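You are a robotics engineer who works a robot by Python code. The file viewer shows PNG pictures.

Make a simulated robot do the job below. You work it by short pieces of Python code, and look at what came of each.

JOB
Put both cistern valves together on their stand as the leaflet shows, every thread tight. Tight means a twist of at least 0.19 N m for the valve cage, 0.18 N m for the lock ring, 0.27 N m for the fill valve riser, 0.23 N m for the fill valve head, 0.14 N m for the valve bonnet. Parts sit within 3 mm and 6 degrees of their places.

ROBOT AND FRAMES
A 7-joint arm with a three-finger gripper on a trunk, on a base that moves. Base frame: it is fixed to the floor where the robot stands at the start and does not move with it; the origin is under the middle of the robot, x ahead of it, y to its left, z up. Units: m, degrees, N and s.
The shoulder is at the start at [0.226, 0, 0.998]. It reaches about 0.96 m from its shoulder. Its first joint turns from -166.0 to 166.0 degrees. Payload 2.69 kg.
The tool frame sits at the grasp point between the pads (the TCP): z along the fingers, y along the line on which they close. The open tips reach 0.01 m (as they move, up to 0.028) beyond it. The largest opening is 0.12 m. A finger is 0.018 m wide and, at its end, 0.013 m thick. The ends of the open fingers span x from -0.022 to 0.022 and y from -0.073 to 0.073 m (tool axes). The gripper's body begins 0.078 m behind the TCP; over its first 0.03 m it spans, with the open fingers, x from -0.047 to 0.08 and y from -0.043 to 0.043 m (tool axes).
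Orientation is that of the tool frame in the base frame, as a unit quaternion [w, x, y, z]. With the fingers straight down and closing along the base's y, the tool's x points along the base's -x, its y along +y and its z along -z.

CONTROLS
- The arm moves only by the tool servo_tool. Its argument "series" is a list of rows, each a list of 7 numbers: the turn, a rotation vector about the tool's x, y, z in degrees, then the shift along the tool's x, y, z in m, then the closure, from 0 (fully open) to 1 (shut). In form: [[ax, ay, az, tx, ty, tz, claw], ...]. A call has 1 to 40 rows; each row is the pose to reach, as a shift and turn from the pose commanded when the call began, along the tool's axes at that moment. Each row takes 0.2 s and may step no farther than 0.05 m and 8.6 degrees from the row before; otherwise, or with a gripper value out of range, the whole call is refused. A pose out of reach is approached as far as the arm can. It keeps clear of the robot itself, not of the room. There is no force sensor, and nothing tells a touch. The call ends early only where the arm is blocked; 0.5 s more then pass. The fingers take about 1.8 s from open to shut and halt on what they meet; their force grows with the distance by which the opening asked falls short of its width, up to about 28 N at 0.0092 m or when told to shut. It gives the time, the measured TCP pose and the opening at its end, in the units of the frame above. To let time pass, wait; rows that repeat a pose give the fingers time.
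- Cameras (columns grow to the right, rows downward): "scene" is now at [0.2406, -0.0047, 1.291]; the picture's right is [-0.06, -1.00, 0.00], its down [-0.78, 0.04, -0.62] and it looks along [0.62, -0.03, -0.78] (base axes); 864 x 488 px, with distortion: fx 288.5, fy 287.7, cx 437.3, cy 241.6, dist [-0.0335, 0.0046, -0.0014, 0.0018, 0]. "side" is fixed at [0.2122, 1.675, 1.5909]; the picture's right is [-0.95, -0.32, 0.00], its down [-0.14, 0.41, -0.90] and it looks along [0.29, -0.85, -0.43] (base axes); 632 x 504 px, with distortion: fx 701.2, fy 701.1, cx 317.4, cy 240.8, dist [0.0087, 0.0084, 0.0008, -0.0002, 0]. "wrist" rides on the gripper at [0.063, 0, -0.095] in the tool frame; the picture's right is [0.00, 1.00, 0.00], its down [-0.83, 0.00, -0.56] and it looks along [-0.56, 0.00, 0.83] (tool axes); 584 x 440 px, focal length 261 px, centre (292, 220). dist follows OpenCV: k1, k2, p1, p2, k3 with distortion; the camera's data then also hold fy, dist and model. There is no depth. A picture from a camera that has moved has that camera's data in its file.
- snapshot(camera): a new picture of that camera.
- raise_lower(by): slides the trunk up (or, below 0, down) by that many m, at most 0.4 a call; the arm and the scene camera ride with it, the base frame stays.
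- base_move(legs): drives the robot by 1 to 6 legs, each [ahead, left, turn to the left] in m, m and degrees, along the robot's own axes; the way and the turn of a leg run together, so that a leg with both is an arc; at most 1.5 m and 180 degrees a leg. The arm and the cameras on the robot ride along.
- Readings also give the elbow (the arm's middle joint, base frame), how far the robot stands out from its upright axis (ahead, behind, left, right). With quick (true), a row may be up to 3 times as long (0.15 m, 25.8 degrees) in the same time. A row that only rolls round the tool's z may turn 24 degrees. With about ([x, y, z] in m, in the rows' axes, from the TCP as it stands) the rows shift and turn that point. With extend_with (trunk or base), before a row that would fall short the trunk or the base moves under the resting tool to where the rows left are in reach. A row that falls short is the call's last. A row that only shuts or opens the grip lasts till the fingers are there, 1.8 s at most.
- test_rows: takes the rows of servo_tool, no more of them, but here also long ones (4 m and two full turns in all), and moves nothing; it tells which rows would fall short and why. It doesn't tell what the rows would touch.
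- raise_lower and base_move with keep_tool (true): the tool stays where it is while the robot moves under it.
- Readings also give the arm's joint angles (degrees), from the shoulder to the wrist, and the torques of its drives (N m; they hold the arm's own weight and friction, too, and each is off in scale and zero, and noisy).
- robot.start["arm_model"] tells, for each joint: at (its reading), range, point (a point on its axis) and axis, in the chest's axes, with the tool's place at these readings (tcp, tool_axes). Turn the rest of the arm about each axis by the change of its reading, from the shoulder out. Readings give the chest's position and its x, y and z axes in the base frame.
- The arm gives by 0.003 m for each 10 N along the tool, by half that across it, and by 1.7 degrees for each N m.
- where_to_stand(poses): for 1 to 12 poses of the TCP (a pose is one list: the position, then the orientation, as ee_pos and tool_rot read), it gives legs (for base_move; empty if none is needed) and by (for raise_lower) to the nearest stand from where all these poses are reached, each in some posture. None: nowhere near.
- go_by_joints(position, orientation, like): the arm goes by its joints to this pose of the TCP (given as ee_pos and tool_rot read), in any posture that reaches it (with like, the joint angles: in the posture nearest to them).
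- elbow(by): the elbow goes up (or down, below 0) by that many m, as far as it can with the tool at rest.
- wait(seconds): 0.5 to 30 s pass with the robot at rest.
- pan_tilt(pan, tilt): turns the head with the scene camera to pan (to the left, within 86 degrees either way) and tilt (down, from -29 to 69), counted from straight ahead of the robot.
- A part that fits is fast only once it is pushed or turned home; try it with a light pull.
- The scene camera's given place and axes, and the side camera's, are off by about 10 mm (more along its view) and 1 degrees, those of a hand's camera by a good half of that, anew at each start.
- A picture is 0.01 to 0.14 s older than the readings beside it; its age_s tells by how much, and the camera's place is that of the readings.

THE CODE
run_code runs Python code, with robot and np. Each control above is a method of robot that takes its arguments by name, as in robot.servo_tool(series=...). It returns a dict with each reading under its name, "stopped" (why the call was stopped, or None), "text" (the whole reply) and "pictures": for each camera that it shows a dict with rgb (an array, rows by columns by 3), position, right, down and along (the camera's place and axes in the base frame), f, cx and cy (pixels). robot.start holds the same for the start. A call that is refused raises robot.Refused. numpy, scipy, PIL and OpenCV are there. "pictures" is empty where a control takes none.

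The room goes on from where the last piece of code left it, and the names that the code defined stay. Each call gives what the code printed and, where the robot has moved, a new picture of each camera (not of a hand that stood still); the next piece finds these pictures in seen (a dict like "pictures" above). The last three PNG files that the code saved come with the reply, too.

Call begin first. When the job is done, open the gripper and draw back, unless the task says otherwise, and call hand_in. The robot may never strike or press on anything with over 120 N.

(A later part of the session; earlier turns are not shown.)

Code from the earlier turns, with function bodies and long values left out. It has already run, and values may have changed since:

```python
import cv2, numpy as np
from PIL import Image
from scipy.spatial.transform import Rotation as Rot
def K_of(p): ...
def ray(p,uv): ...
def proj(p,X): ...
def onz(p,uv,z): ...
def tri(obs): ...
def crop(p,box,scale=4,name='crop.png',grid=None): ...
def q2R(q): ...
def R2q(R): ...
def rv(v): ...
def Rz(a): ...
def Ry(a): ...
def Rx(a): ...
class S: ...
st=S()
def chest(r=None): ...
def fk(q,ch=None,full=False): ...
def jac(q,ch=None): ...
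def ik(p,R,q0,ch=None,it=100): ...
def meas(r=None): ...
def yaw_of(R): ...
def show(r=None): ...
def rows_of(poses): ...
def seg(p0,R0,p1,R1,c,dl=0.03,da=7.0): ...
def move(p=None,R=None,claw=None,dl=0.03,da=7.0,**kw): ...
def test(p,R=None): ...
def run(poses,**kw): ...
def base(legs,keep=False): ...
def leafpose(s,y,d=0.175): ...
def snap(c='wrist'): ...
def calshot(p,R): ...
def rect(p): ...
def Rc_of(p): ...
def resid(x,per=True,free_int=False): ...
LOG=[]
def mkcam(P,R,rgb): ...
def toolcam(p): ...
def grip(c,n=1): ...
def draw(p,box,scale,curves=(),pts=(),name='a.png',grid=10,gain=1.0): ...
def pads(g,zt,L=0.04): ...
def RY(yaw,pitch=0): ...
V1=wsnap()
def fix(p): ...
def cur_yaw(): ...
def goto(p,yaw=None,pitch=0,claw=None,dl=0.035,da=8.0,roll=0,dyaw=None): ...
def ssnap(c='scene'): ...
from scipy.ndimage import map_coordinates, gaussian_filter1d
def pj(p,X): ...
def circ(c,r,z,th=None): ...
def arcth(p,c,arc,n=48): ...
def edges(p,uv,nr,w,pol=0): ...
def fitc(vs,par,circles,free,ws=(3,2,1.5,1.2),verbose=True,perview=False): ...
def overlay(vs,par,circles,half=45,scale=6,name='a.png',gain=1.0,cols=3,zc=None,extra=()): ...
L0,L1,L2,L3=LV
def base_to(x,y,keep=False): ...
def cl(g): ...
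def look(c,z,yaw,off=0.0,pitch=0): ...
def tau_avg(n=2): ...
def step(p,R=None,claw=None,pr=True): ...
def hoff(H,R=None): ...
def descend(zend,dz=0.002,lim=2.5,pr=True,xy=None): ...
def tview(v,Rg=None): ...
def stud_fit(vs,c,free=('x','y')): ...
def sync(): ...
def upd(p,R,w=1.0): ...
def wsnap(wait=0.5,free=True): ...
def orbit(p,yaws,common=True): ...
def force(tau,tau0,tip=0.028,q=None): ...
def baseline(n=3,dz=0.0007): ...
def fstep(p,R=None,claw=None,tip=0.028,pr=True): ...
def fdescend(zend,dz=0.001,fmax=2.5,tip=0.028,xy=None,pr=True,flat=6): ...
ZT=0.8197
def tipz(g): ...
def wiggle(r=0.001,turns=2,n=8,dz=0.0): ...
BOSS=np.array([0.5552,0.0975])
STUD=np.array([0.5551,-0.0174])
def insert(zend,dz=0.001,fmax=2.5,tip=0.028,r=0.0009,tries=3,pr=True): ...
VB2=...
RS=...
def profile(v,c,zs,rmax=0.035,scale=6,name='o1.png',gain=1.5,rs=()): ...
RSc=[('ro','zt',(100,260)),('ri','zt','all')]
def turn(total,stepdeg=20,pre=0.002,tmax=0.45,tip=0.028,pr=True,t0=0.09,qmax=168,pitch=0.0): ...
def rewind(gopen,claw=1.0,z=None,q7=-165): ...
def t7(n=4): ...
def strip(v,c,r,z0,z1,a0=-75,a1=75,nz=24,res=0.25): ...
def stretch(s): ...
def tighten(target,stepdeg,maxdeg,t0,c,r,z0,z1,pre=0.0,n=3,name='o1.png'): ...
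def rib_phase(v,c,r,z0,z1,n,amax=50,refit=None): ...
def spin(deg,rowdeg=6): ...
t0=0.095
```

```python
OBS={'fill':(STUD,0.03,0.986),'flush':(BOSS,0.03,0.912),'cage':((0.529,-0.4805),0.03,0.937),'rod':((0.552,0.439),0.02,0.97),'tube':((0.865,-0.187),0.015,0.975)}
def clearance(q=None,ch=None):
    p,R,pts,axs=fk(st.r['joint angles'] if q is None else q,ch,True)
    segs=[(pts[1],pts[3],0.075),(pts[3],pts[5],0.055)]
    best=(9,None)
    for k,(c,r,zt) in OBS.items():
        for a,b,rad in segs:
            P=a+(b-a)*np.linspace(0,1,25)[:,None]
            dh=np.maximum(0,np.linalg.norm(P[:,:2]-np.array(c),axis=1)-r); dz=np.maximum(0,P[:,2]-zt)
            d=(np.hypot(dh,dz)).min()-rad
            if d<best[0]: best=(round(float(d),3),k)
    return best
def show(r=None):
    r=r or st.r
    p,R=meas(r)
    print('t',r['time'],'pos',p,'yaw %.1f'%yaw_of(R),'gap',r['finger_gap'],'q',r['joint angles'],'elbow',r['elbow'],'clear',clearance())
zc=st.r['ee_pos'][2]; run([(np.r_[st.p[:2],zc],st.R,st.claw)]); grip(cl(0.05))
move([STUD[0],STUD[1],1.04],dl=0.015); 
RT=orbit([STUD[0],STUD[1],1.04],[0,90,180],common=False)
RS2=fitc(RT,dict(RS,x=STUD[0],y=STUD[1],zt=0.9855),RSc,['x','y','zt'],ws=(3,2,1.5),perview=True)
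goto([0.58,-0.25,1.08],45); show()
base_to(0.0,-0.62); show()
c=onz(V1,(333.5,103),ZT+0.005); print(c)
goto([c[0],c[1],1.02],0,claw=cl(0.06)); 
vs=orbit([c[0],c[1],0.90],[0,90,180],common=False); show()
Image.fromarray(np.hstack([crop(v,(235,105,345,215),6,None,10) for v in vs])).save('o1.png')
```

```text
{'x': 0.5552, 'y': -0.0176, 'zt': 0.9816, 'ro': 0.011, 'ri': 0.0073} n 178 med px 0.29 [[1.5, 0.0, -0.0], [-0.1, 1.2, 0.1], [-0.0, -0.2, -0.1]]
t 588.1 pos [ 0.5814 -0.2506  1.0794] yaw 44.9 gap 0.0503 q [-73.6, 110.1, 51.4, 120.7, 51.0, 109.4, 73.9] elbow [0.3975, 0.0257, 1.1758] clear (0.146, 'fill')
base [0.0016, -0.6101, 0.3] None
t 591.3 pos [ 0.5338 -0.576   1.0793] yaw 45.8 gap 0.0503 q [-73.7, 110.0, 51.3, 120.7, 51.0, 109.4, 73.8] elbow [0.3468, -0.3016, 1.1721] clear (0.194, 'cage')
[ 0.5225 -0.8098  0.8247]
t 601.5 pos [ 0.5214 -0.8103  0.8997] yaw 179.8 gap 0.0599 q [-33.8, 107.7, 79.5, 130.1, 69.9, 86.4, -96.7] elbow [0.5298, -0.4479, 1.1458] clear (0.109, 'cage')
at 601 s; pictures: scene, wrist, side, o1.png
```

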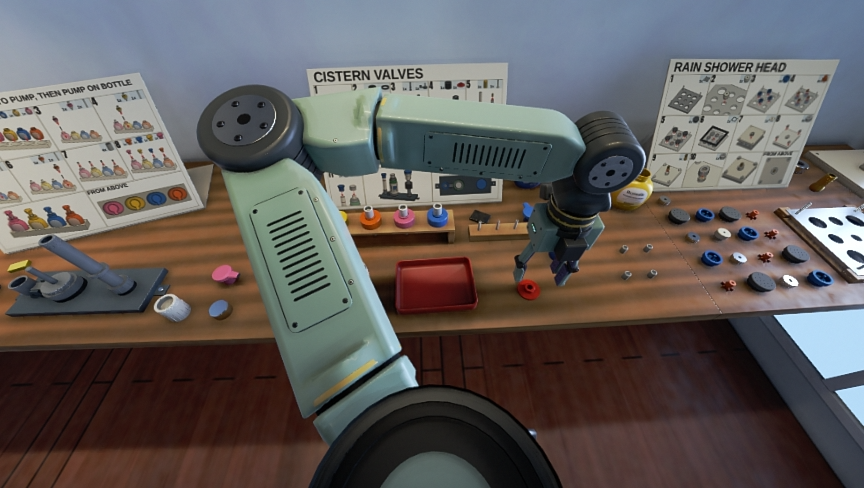

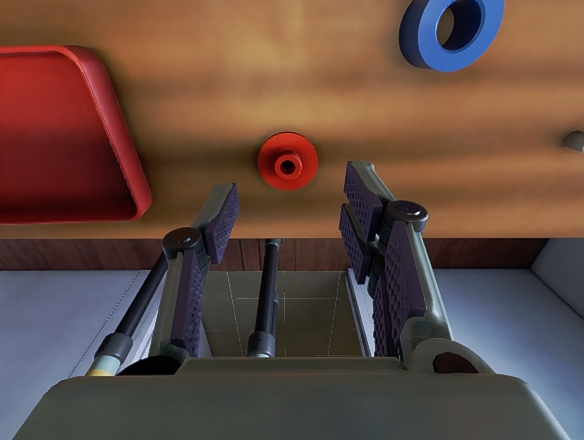

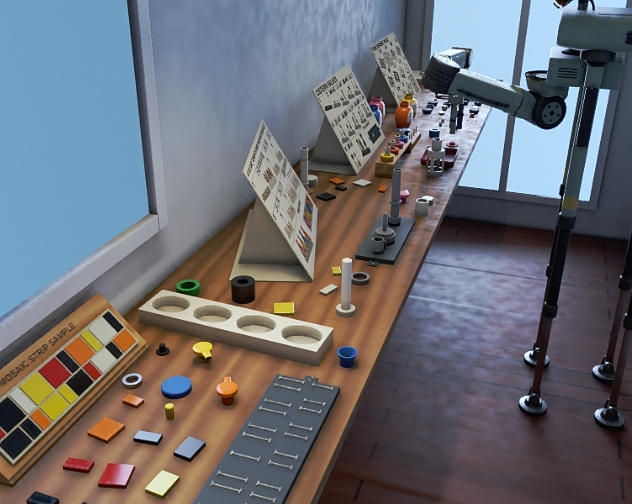

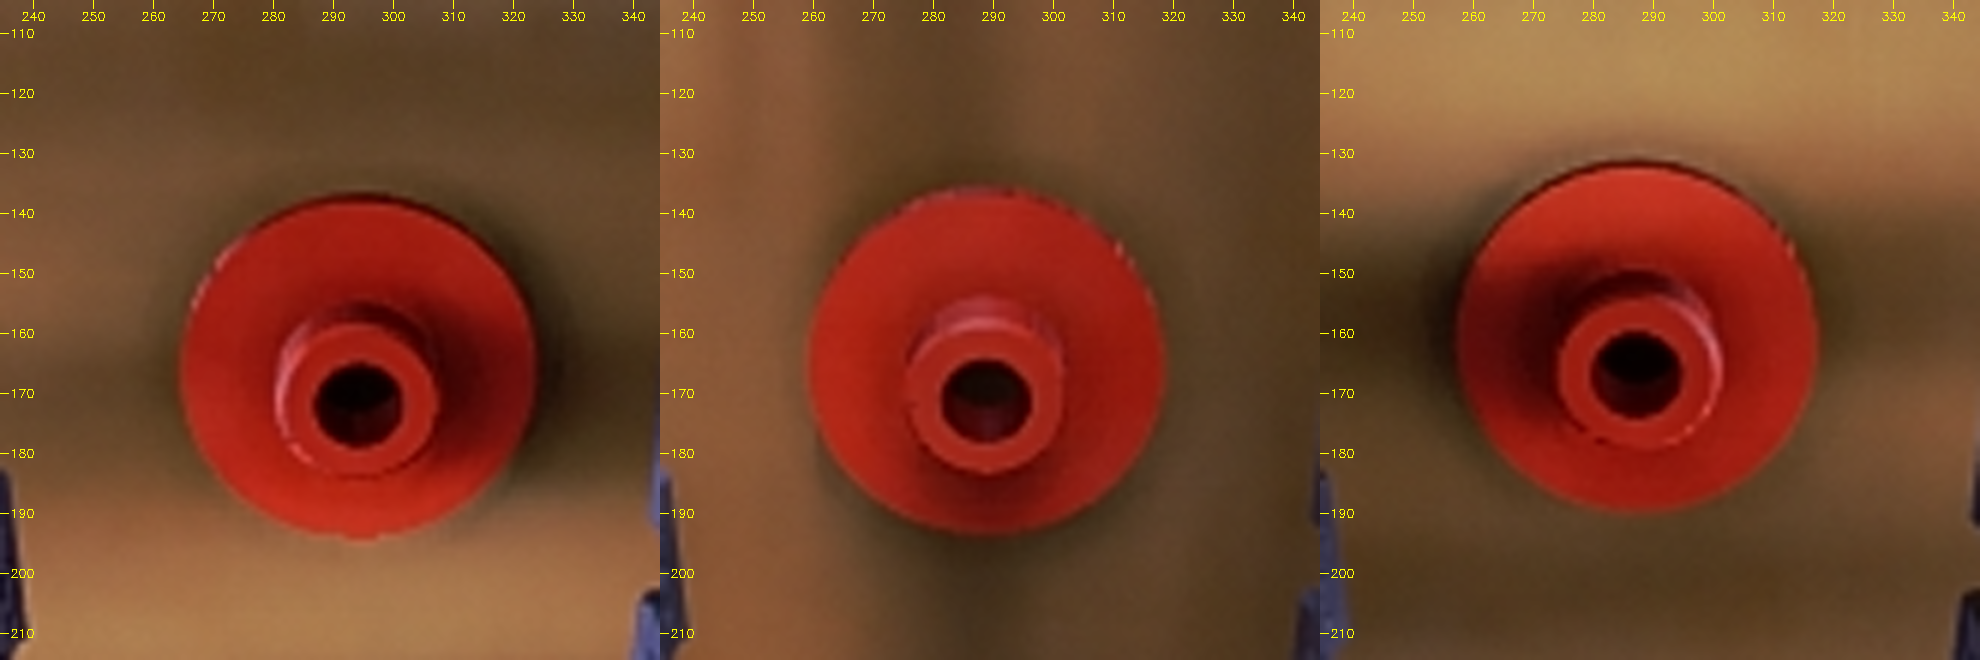

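```python
X,_=tri([(vs[0],(294.3,172)),(vs[1],(289,171.2)),(vs[2],(287,167))]); print(X,_)
SLc=[('ri','zt','all'),('ro','zd',(70,290)),('rh','zh',(100,260))]
SL=fitc(vs,dict(x=X[0],y=X[1],zt=X[2],ri=0.0054,ro=0.022,zd=ZT+0.003,rh=0.0095,zh=X[2]-0.0005),SLc[:2],['x','y','zt','ri','ro','zd'],ws=(3,2,1.5),perview=True)
overlay(vs,SL,SLc,half=36,scale=8,gain=1.2,name='o1.png')
X,_=tri([(RT[0],(290,178)),(RT[1],(290,178)),(RT[2],(290,178))])
overlay(RT,dict(RS2,zt=0.9855),[('ro','zt','all'),('ri','zt','all')],half=30,scale=9,gain=1.5,name='o2.png');
```

```text
[ 0.5227 -0.8088  0.8309] [array([-0.2, -0.2]), array([-0.4,  0.1]), array([-0.1,  0.2])]
{'x': 0.5228, 'y': -0.8088, 'zt': 0.8314, 'ri': 0.0053, 'ro': 0.0219, 'zd': 0.823, 'rh': 0.0095, 'zh': np.float64(0.8304)} n 243 med px 0.10 [[0.1, 0.2, -0.0], [-0.3, 0.0, 0.0], [0.1, -0.2, 0.0]]
at 601 s; pictures: o1.png, o2.png
```

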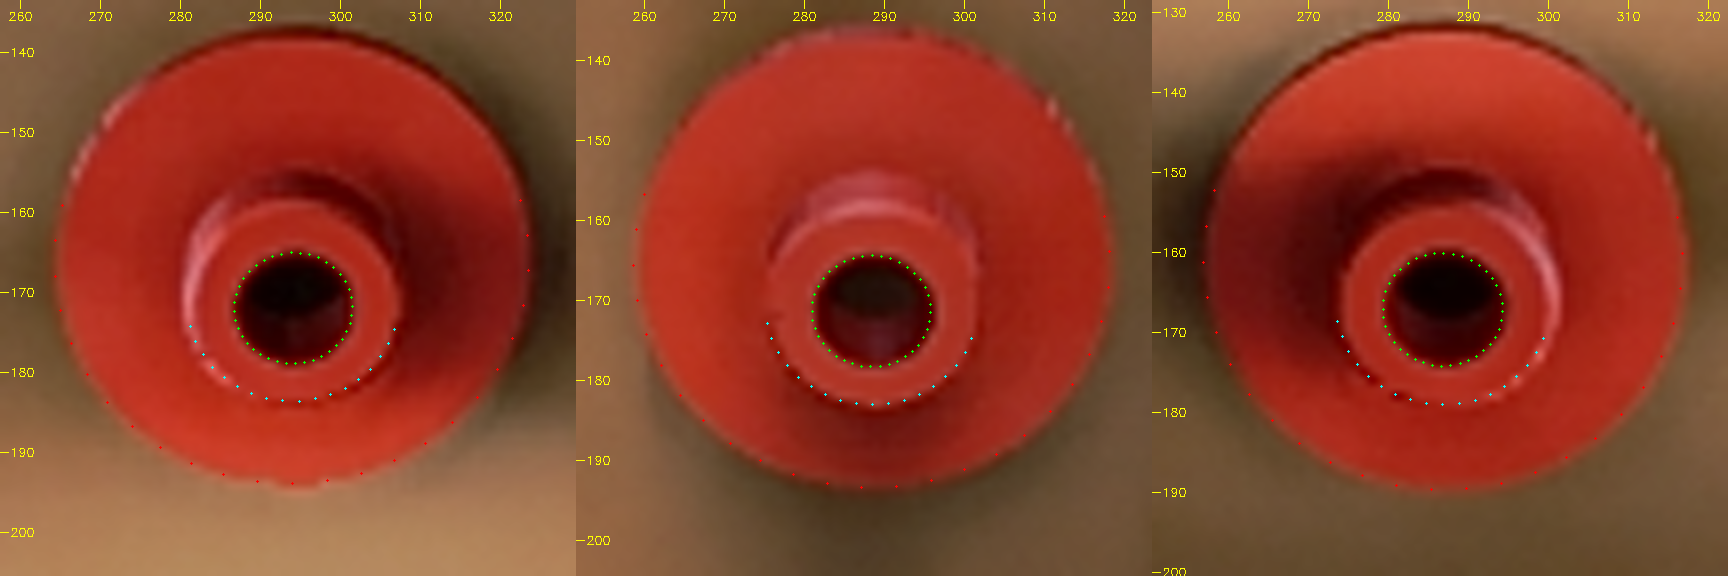

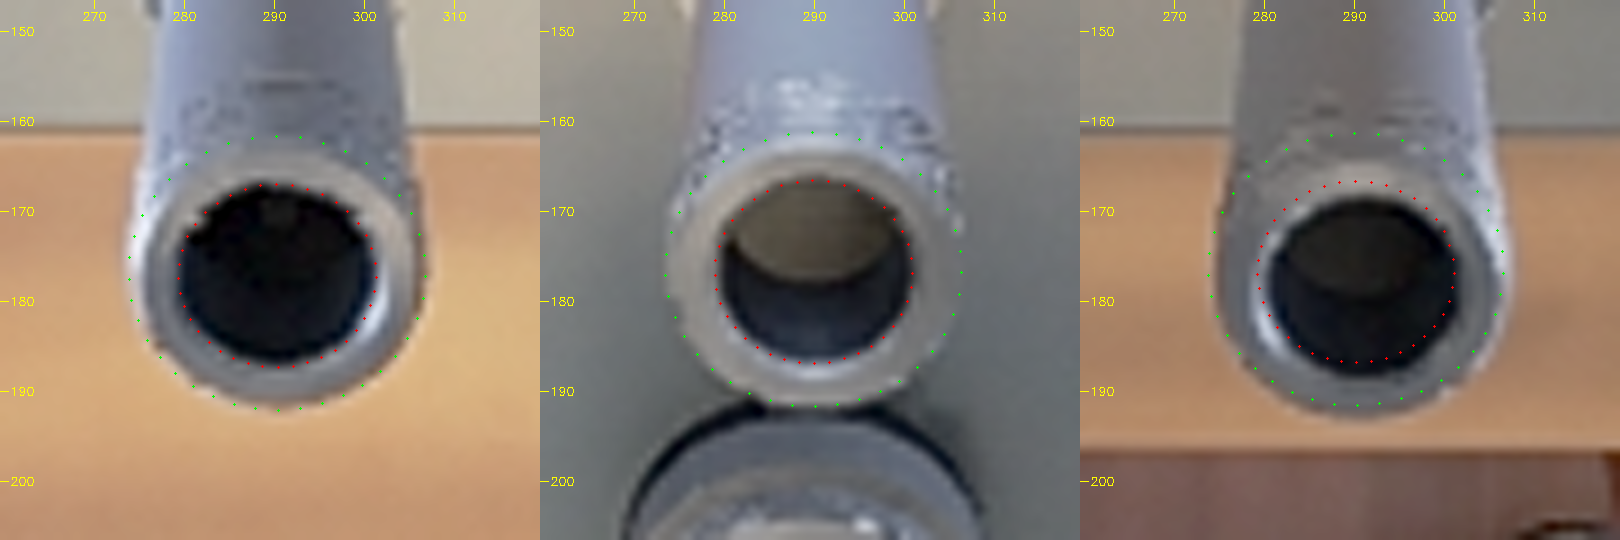

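```python
def pick(M,circles,zg,gopen,zcheck,claw=1.0,lift=0.03,soft=None):
    """M: fitted part. look just above it, look again at grip height, close, lift a little"""
    c=np.array([M['x'],M['y']])
    move([c[0],c[1],zcheck],claw=cl(gopen),dl=0.015); v=wsnap()
    M1=fitc([v],M,circles,['x','y'],ws=(3,2,1.5),verbose=False); e=np.array([M1['x'],M1['y']])-c
    chk=fitq(v,M1,circles)
    print('check offset mm',(e*1e3).round(1),'edge score %.2f'%chk,'gap',v['gap'])
    if np.linalg.norm(e)>0.0025 or chk<0.45 or abs(v['gap']-gopen)>0.003:
        overlay([v],M1,circles,half=70,scale=5,gain=1.4,name='o3.png'); raise RuntimeError('part not where expected')
    move([c[0]+e[0]/2,c[1]+e[1]/2,zg],dl=0.006); v=wsnap()
    M2=fitc([v],M1,circles,['x','y'],ws=(2,1.5),verbose=False); e=np.array([M2['x'],M2['y']])-v['tcp'][0][:2]
    print('at grip height: part - tcp mm',(e*1e3).round(1),'edge score %.2f'%fitq(v,M2,circles))
    if np.linalg.norm(e)>0.003: raise RuntimeError('off centre')
    if np.linalg.norm(e)>0.0006: move(st.p+np.r_[e,0])
    if soft: grip(cl(soft))
    grip(claw); vg=wsnap(); z=(vg['tcp'][0][2]+v['tcp'][0][2])/2
    move(st.p+[0,0,lift],dl=0.007); print('gripped at z %.4f gap'%z,st.r['finger_gap']); return z,v,vg
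def fitq(p,par,circles):
    val=lambda P,v: P[v] if isinstance(v,str) else (v(P) if callable(v) else v)
    n=0;g=0
    for cc in circles:
        r,z,arc=cc[:3]; c=(par['x'],par['y']); th=arcth(p,c,arc)
        uv=pj(p,circ(c,val(par,r),val(par,z),th)); t=pj(p,circ(c,val(par,r),val(par,z),th+0.01))-uv
        nr=np.stack([t[:,1],-t[:,0]],1); nr/=np.linalg.norm(nr,axis=1,keepdims=True)
        e,ok,wt=edges(p,uv,nr,1.2); n+=len(ok); g+=ok.sum()
    return g/n
def shiftz(M,keys,dz,**kw):
    M=dict(M); 
    for k in keys: M[k]=M[k]+dz
    M.update(kw); return M
goto([SL['x'],SL['y'],0.90],90)
SLh=[('ri','zt','all'),('ro','zd',[(150,210),(-40,40)])]
zg,v,vg=pick(SL,SLh,0.8532,0.034,0.868)
move(st.p+[0,0,0.08]); va=wsnap()
H=fitc([tview(va)],shiftz(SL,['zt','zd','zh'],-zg,x=0,y=0),SLh,['x','y'],ws=(3,2,1.5))
overlay([tview(vg),tview(va)],H,SLh,half=45,scale=7,gain=1.2,name='o1.png')
goto([0.56,-0.60,1.08],90); base_to(0.0,-0.05); show()
```

```text
check offset mm [0.  0.5] edge score 0.94 gap 0.0342
at grip height: part - tcp mm [-0.5 -0.9] edge score 0.96
gripped at z 0.8541 gap 0.0188
{'x': 0.001, 'y': 0.0004, 'zt': np.float64(-0.0227), 'ri': 0.0053, 'ro': 0.0219, 'zd': np.float64(-0.0311), 'rh': 0.0095, 'zh': np.float64(-0.0237)} n 67 med px 0.24 
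base [-0.0016, -0.0584, 0.6] None
t 619.2 pos [ 0.5546 -0.0432  1.0829] yaw 89.9 gap 0.0188 q [-67.9, 110.4, 54.3, 117.9, 53.5, 108.6, 27.7] elbow [0.3729, 0.2392, 1.1814] clear (0.2, 'fill')
at 619 s; pictures: scene, wrist, side, o1.png
```

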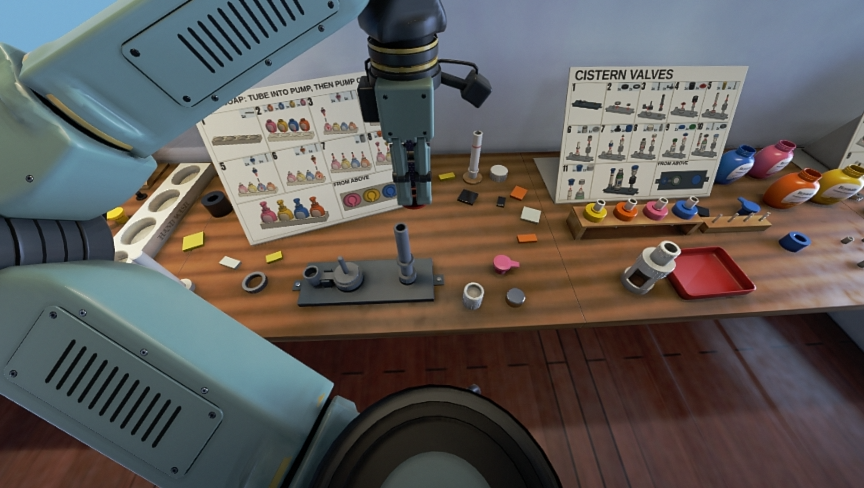

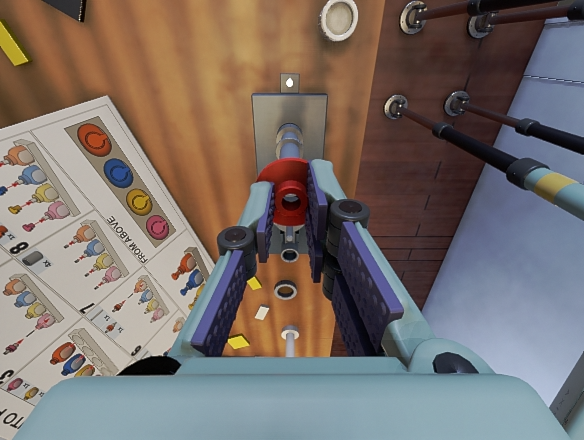

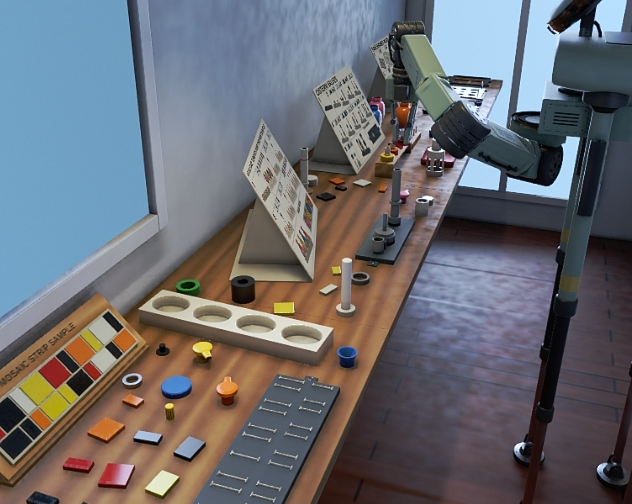

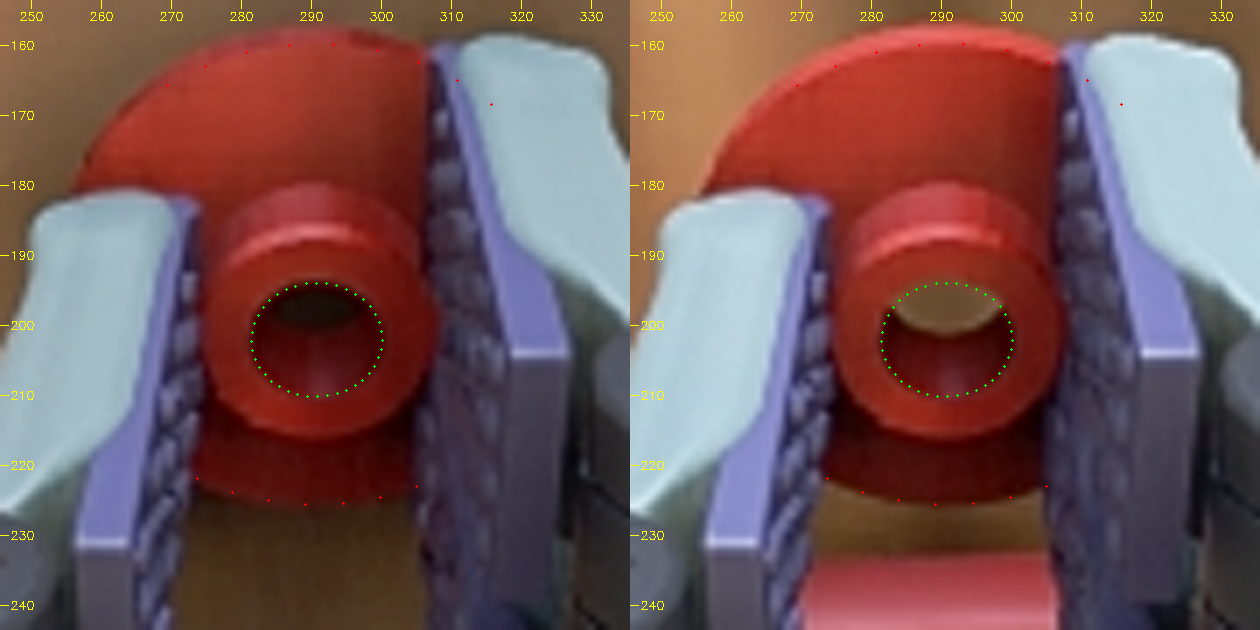

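```python
goto([BOSS[0],BOSS[1],1.05],dyaw=180)
va=look(BOSS,0.96,-90,off=0.05); show()
PINc=[('rt','zt',[(-160,160)]),('rp','zp',(100,260))]
P1=fitc([va],VB2,[('rt','zt',[(30,160),(-160,-30)]),('rb','zs',[(30,100),(-100,-30)])],['x','y'],ws=(3,2,1.5))
P2=fitc([va],dict(VB2,rp=0.0048,zp=0.9092),[('rp','zp',(90,270))],['x','y'],ws=(3,2,1.5))
H['x']=0.0005; H['y']=0.0003
t=(np.array([P1['x'],P1['y']])+[P2['x'],P2['y']])/2-hoff(H)
LS=zg-0.0003-ZT
move([t[0],t[1],0.9106+0.002+LS],dl=0.012); vb=wsnap(); print('held',vb['tcp'][0][:2]+hoff(H,vb['tcp'][1]))
overlay([va,vb],P1,[('rt','zt','all'),(0.0048,0.9092,'all'),('rb','zs',(-100,100))],half=55,scale=7,gain=1.3,name='o1.png',zc=0.89);
```

```text
t 626.8 pos [0.5548 0.0464 0.9614] yaw -90.2 gap 0.0188 q [-86.4, 109.5, 71.2, 127.8, 63.4, 91.9, -134.5] elbow [0.2791, 0.2747, 1.1673] clear (0.158, 'fill')
{'x': 0.5551, 'y': 0.0962, 'rt': 0.0243, 'zt': 0.8617, 'rb': 0.0274, 'zs': np.float64(0.8538), 'rp': 0.0044, 'zp': 0.9106} n 52 med px 0.62 
{'x': 0.5549, 'y': 0.0987, 'rt': 0.0243, 'zt': 0.8617, 'rb': 0.0274, 'zs': np.float64(0.8538), 'rp': 0.0048, 'zp': 0.9092} n 25 med px 0.39 
held [0.5555 0.0976]
at 629 s; pictures: scene, wrist, side, o1.png
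```

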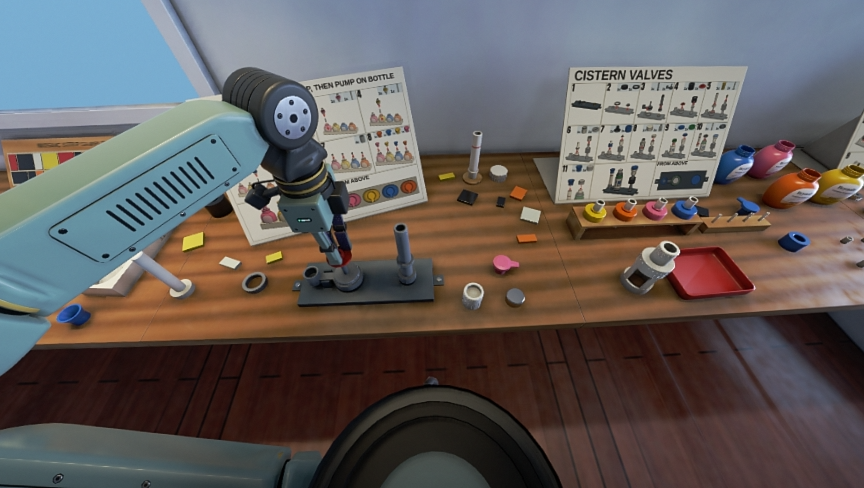

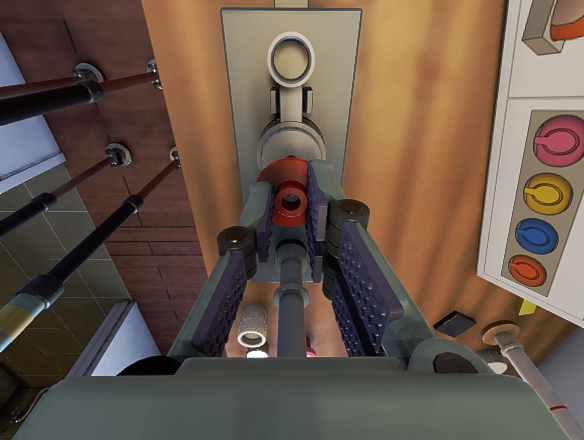

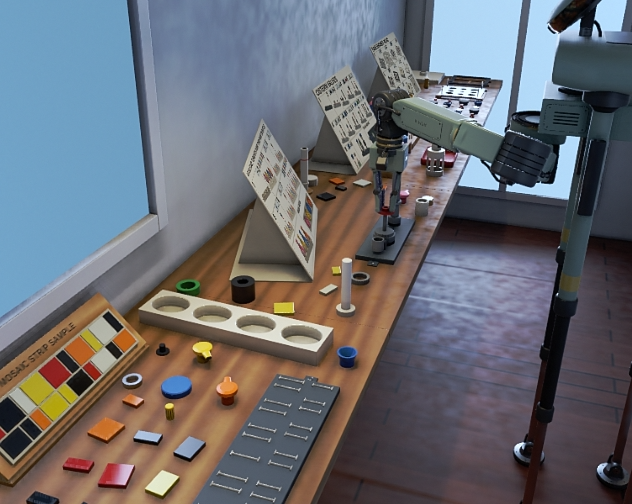

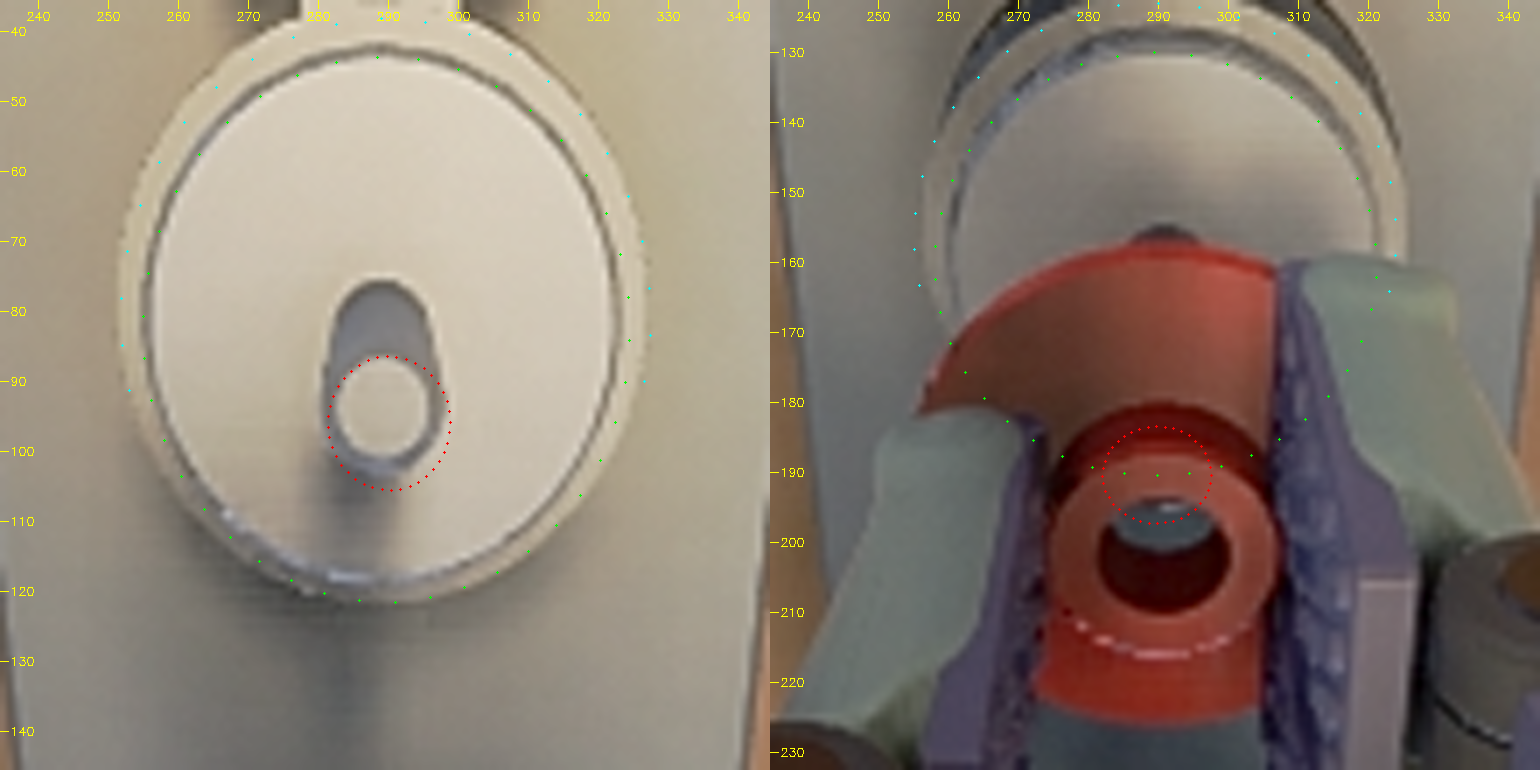

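```python
move(st.p+[0.0002,-0.0002,0]); baseline()
ok=insert(0.9106+LS-0.008,tip=LS); print(ok)
if ok:
    ok=fdescend(0.8622+LS-0.004,dz=0.003,fmax=4,tip=LS); print('bottom z',st.r['ee_pos'][2]-LS)
v=wsnap(free=False); draw(v,(230,120,350,260),6,name='o1.png',gain=1.3);
```

```text
cmd [0.5552 0.0978 0.9466] z 0.9467 d [ 0.1 -0.   0.1] F [-0.3 -0.  -0. ] rot [-0.  -0.1 -0.1] gap 0.0188 t7 0.12
cmd [0.5552 0.0978 0.9456] z 0.9452 d [-0.6  1.2 -0.4] F [-0.4  0.   0.3] rot [-0.  -0.1 -0.1] gap 0.0188 t7 0.09
cmd [0.5552 0.0978 0.9446] z 0.9461 d [1.4 1.5 1.5] F [-0.3  0.  -0.1] rot [-0.  -0.1 -0.1] gap 0.0188 t7 0.07
cmd [0.5552 0.0978 0.9436] z 0.9446 d [0.6 1.  1. ] F [-0.2 -0.  -0.2] rot [-0.  -0.1 -0.1] gap 0.0188 t7 0.05
cmd [0.5552 0.0978 0.9426] z 0.9425 d [-1.   1.1 -0.1] F [ 0.8  0.  -0.8] rot [-0.  -0.1 -0.1] gap 0.0188 t7 0.15
cmd [0.5552 0.0978 0.9416] z 0.9427 d [0.4 0.3 1.1] F [-0.2  0.1  0. ] rot [-0.  -0.1 -0.1] gap 0.0188 t7 0.08
cmd [0.5552 0.0978 0.9406] z 0.9415 d [-0.8  0.5  0.9] F [-0.2  0.   1. ] rot [-0.  -0.1 -0.1] gap 0.0188 t7 0.1
cmd [0.5552 0.0978 0.9396] z 0.9392 d [-1.2  0.5 -0.4] F [-0.2  0.1  0.3] rot [-0.  -0.1 -0.1] gap 0.0188 t7 0.09
cmd [0.5552 0.0978 0.9386] z 0.9382 d [ 0.2  0.3 -0.4] F [-0.3 -0.   0.1] rot [-0.  -0.1 -0.1] gap 0.0188 t7 0.08
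cmd [0.5552 0.0978 0.9376] z 0.9382 d [ 0.1 -0.2  0.6] F [-0.4 -0.1 -0. ] rot [-0.  -0.1 -0.1] gap 0.0188 t7 0.08
cmd [0.5552 0.0978 0.9367] z 0.9364 d [-0.7  1.  -0.3] F [ 0.6  0.2 -1.1] rot [-0.  -0.1 -0.1] gap 0.0188 t7 0.06
True
cmd [0.5552 0.0978 0.9337] z 0.9346 d [-0.2  0.8  0.9] F [-0.2  0.   0. ] rot [-0.  -0.1 -0.1] gap 0.0188 t7 0.08
cmd [0.5552 0.0978 0.9307] z 0.9303 d [-0.   0.1 -0.4] F [-0.2 -0.  -0.2] rot [-0.  -0.1 -0.1] gap 0.0188 t7 0.07
cmd [0.5552 0.0978 0.9277] z 0.9286 d [ 0.7 -0.   0.9] F [-1.2  0.3  0.6] rot [-0.  -0.1 -0.1] gap 0.0188 t7 0.1
cmd [0.5552 0.0978 0.9247] z 0.9269 d [-0.8  0.9  2.2] F [-0.9  0.5  1. ] rot [-0.  -0.1 -0.1] gap 0.0188 t7 0.08
cmd [0.5552 0.0978 0.9217] z 0.9224 d [0.4 1.3 0.7] F [ 0.   0.1 -0.1] rot [-0.  -0.1 -0.1] gap 0.0188 t7 0.08
cmd [0.5552 0.0978 0.9187] z 0.9199 d [-0.4 -0.8  1.2] F [-0.1  0.1 -0.1] rot [-0.  -0.1 -0.1] gap 0.0188 t7 0.07
cmd [0.5552 0.0978 0.9157] z 0.9156 d [ 1.2 -0.  -0.1] F [-0.1  0.1  0. ] rot [-0.  -0.1 -0.1] gap 0.0188 t7 0.05
cmd [0.5552 0.0978 0.9127] z 0.9144 d [-0.2 -0.   1.7] F [-0.2  0.2 -0.5] rot [-0.  -0.1 -0.1] gap 0.0188 t7 0.07
cmd [0.5552 0.0978 0.9097] z 0.9092 d [-0.2  0.3 -0.5] F [-0.3 -0.  -0.3] rot [-0.  -0.1 -0.1] gap 0.0188 t7 0.08
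cmd [0.5552 0.0978 0.9067] z 0.9074 d [0.6 0.1 0.7] F [ 0.3  0.1 -1.4] rot [-0.  -0.1 -0.1] gap 0.0188 t7 0.08
cmd [0.5552 0.0978 0.9037] z 0.9037 d [0.1 0.3 0. ] F [-0.3  0.1  0.1] rot [-0.  -0.1 -0.1] gap 0.0188 t7 0.1
cmd [0.5552 0.0978 0.9007] z 0.9022 d [ 0.1 -0.   1.5] F [-2.7  0.6  1.6] rot [-0.   0.1 -0.1] gap 0.0188 t7 0.1
cmd [0.5552 0.0978 0.8977] z 0.8983 d [-0.4  0.7  0.6] F [-0.8  1.9  0.3] rot [ 0.1  0.  -0.1] gap 0.0188 t7 0.06
cmd [0.5552 0.0978 0.8947] z 0.8978 d [-0.3  0.2  3.1] F [-3.2  1.6  5.9] rot [ 0.2  0.1 -0.1] gap 0.0188 t7 0.13
force stop at z 0.8978 [-3.2  1.6  5.9]
bottom z 0.8637178757807998
at 645 s; pictures: scene, wrist, side, o1.png
```

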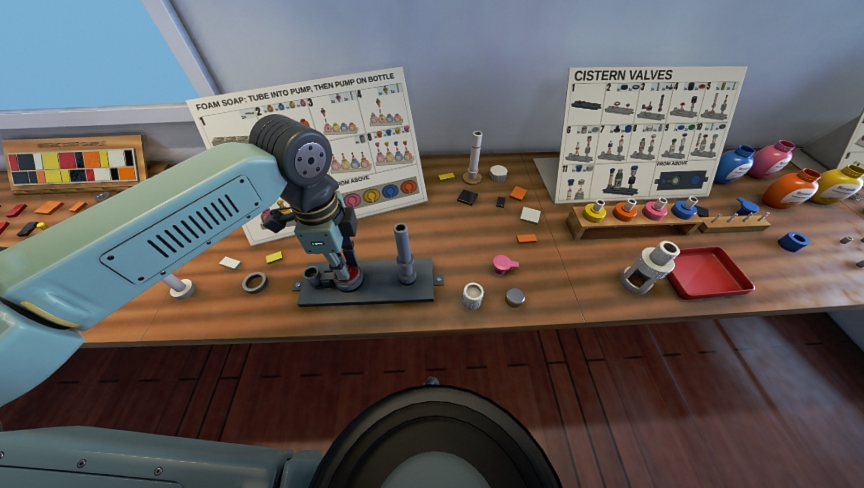

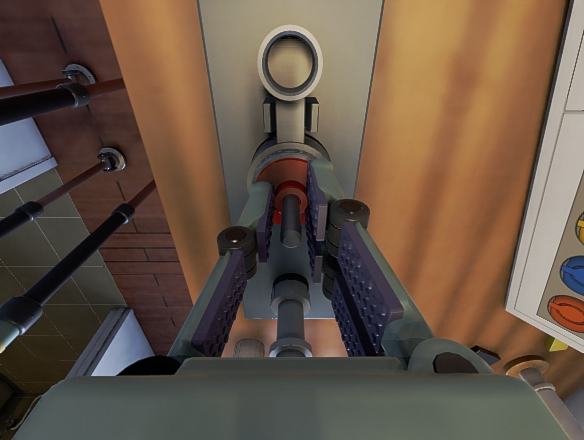

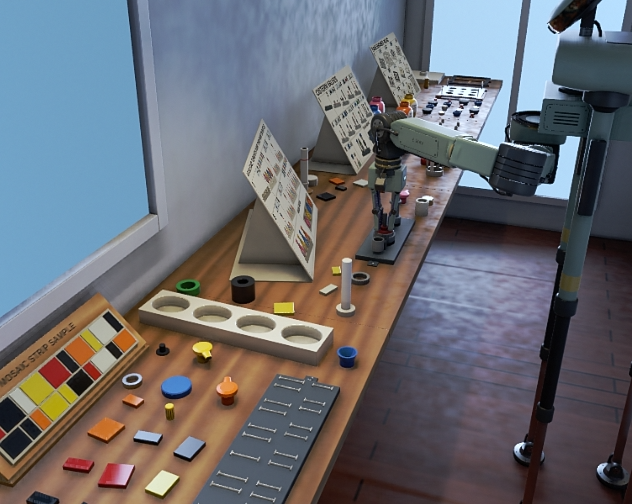

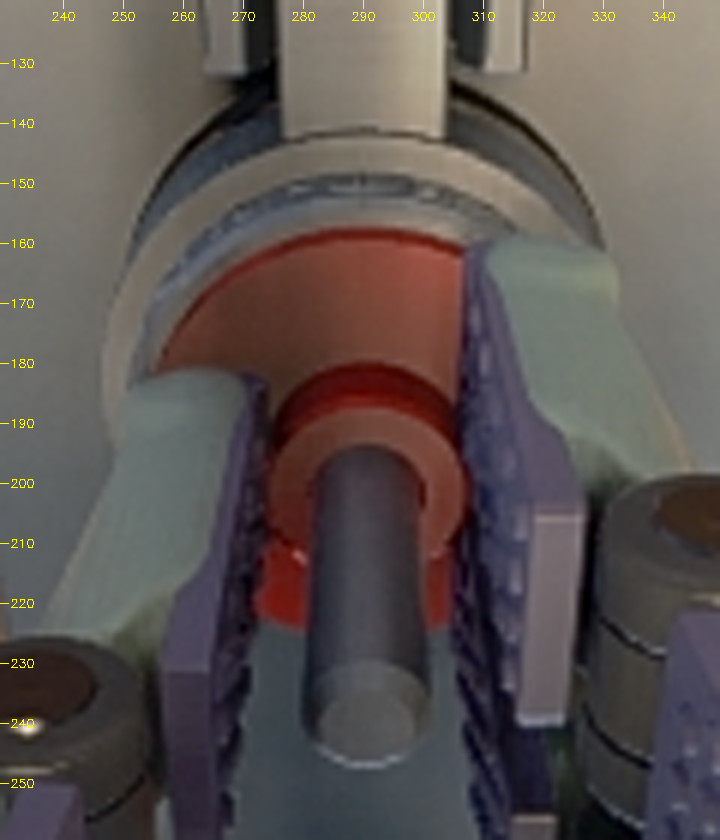

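```python
move(st.p+[-0.0003,0.0002,0])
fdescend(0.8905,dz=0.0015,fmax=14,tip=LS,flat=10); zs=st.r['ee_pos'][2]; print('bottom z',zs-LS)
move([st.p[0],st.p[1],zs]); F,d=fstep([st.p[0],st.p[1],zs+0.002],tip=LS); fstep([st.p[0],st.p[1],zs+0.0002],tip=LS)
grip(cl(0.036)); move([st.p[0],st.p[1],0.96],dl=0.015); v=wsnap()
draw(v,(230,100,350,220),6,[circ(BOSS,0.0219,0.8628+0.0033),circ(BOSS,0.0095,0.8628+0.0113)],name='o1.png',gain=1.3)
goto([0.56,0.15,1.06],dyaw=-90,claw=cl(0.075)); show()
base_to(0.0,0.42); show()
goto([0.70,0.50,1.04],270); 
vs=[look((0.7805,0.4529),0.93,-90),look((0.7805,0.4529),0.93,-135)]; show()
Image.fromarray(np.hstack([crop(v,(225,95,355,225),6,None,10) for v in vs])).save('o2.png')
```

```text
cmd [0.5549 0.098  0.8932] z 0.8977 d [-0.1 -0.   4.5] F [-0.6 -1.2  8. ] rot [-0.   0.1 -0.1] gap 0.0188 t7 0.11
cmd [0.5549 0.098  0.8917] z 0.8977 d [-0.1  0.1  6. ] F [-0.8 -1.6 10.2] rot [-0.   0.1 -0.1] gap 0.0188 t7 0.13
cmd [0.5549 0.098  0.8905] z 0.8977 d [-0.1  0.1  7.2] F [-1.1 -1.7 12.5] rot [-0.1  0.  -0.1] gap 0.0188 t7 0.13
bottom z 0.8636178757807998
cmd [0.5549 0.098  0.8997] z 0.8995 d [ 1.3  1.1 -0.2] F [ 0.5 -0.5 -2.4] rot [-0.1  0.   0. ] gap 0.0188 t7 0.13
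cmd [0.5549 0.098  0.8979] z 0.8978 d [ 0.1  1.6 -0.1] F [-0.3  0.2  0.1] rot [-0.  -0.1  0. ] gap 0.0188 t7 0.08
t 653.8 pos [0.5589 0.1512 1.0595] yaw 179.8 gap 0.0748 q [-91.9, 109.7, 62.4, 110.1, 60.7, 107.0, -26.8] elbow [0.2421, 0.278, 1.1749] clear (0.229, 'fill')
base [0.0066, 0.4155, -0.2] None
t 657.9 pos [0.5669 0.6196 1.0606] yaw 179.1 gap 0.0748 q [-91.9, 109.7, 62.5, 110.1, 60.7, 107.0, -27.0] elbow [0.2536, 0.7506, 1.1772] clear (0.233, 'rod')
t 665.4 pos [0.7818 0.4547 0.9305] yaw -135.1 gap 0.0748 q [-49.5, 105.5, 87.0, 88.2, 74.5, 93.5, -84.7] elbow [0.486, 0.6593, 1.1365] clear (0.152, 'rod')
at 665 s; pictures: scene, wrist, side, o1.png, o2.png
```

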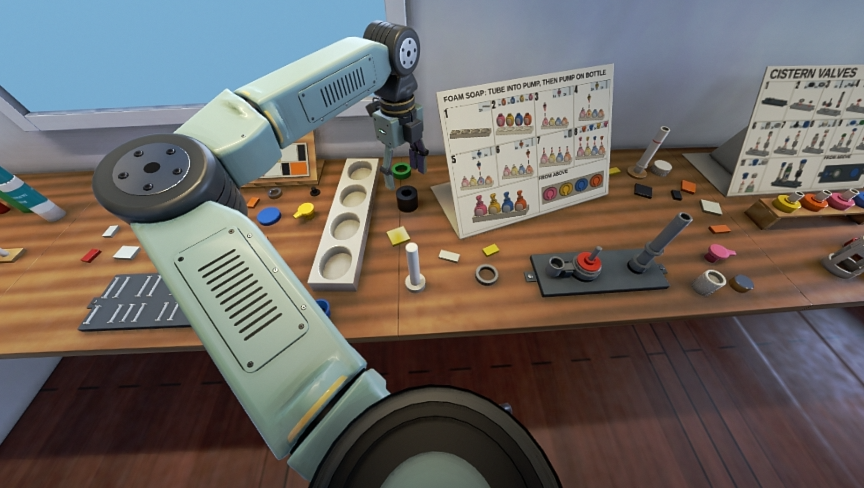

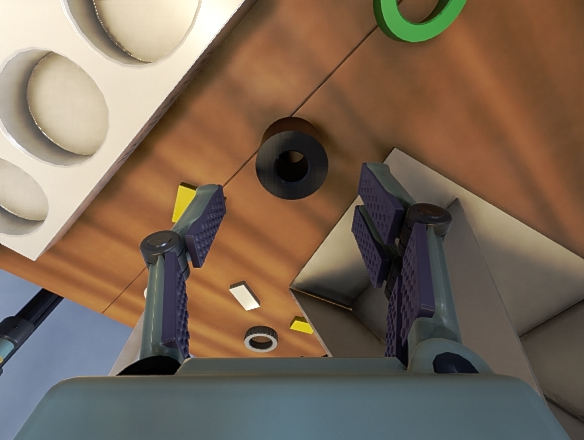

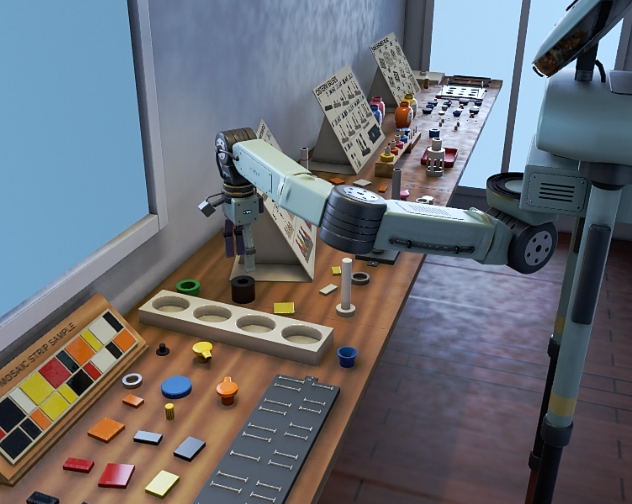

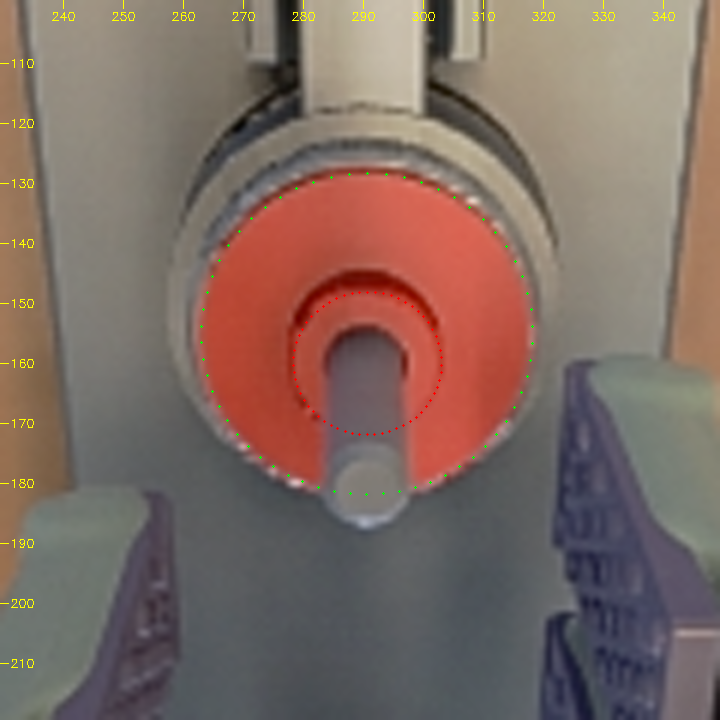

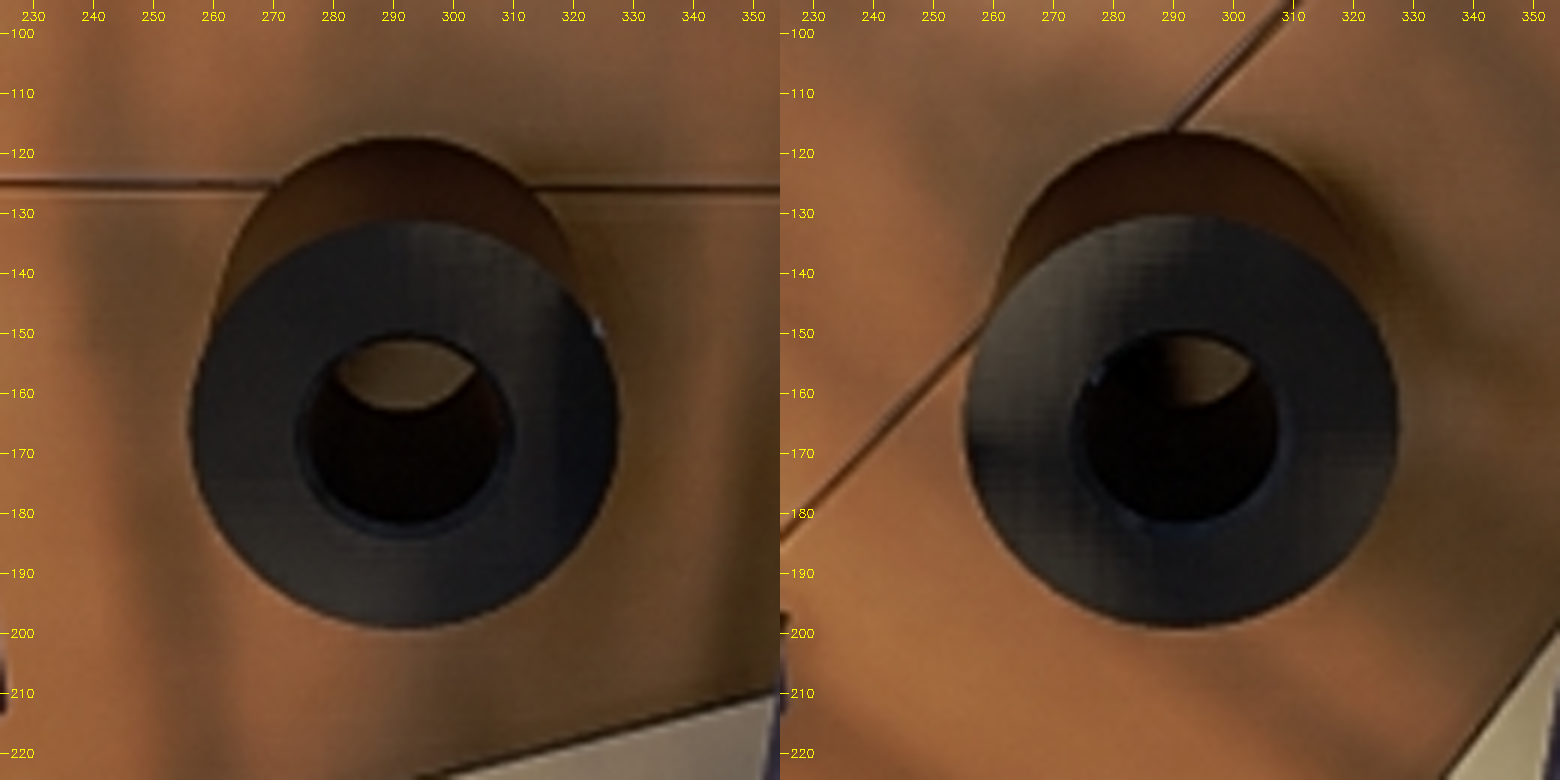

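```python
A_,_=tri([(L0,(186.5,198.5)),(L1,(98,17))]); B_=np.array([0.8431,0.394,0.8225]); print(A_,_)
u=(B_-A_)[:2]; u/=np.linalg.norm(u); nn=np.array([-u[1],u[0]]); r_=ray(L1,(14,264)); s_=((A_[:2]-L1['position'][:2])@nn)/(r_[:2]@nn); print('top corner',L1['position']+s_*r_, 'side dir',np.degrees(np.arctan2(u[1],u[0])),'float dist',(np.array([0.7805,0.4529])-A_[:2])@nn)
FLc=[('ro','zt','all'),('ro',ZT,(-55,55))]
FL=fitc(vs+[L1,L2],dict(x=0.7805,y=0.4529,ro=0.0258,zt=0.8592,ri=0.0117),FLc,['x','y','ro','zt'],ws=(3,2,1.5),perview=True)
overlay(vs+[L1],FL,FLc+[('ri','zt','all'),('ri',ZT,(120,240))],half=50,scale=6,gain=1.6,name='o1.png');
```

```text
[0.6602 0.3379 0.8272] [array([-0.4,  0.2]), array([ 0.5, -0.2])]
top corner [0.8042 0.3821 1.0832] side dir 17.051795992685406 float dist 0.07466733895631504
{'x': 0.7818, 'y': 0.4527, 'ro': 0.0259, 'zt': 0.8605, 'ri': 0.0117} n 263 med px 0.10 [[0.5, 0.1, -0.2], [-0.1, 0.3, 0.3], [-0.5, -0.4, -0.0], [0.1, -0.1, 0.1]]
at 665 s; pictures: o1.png
```

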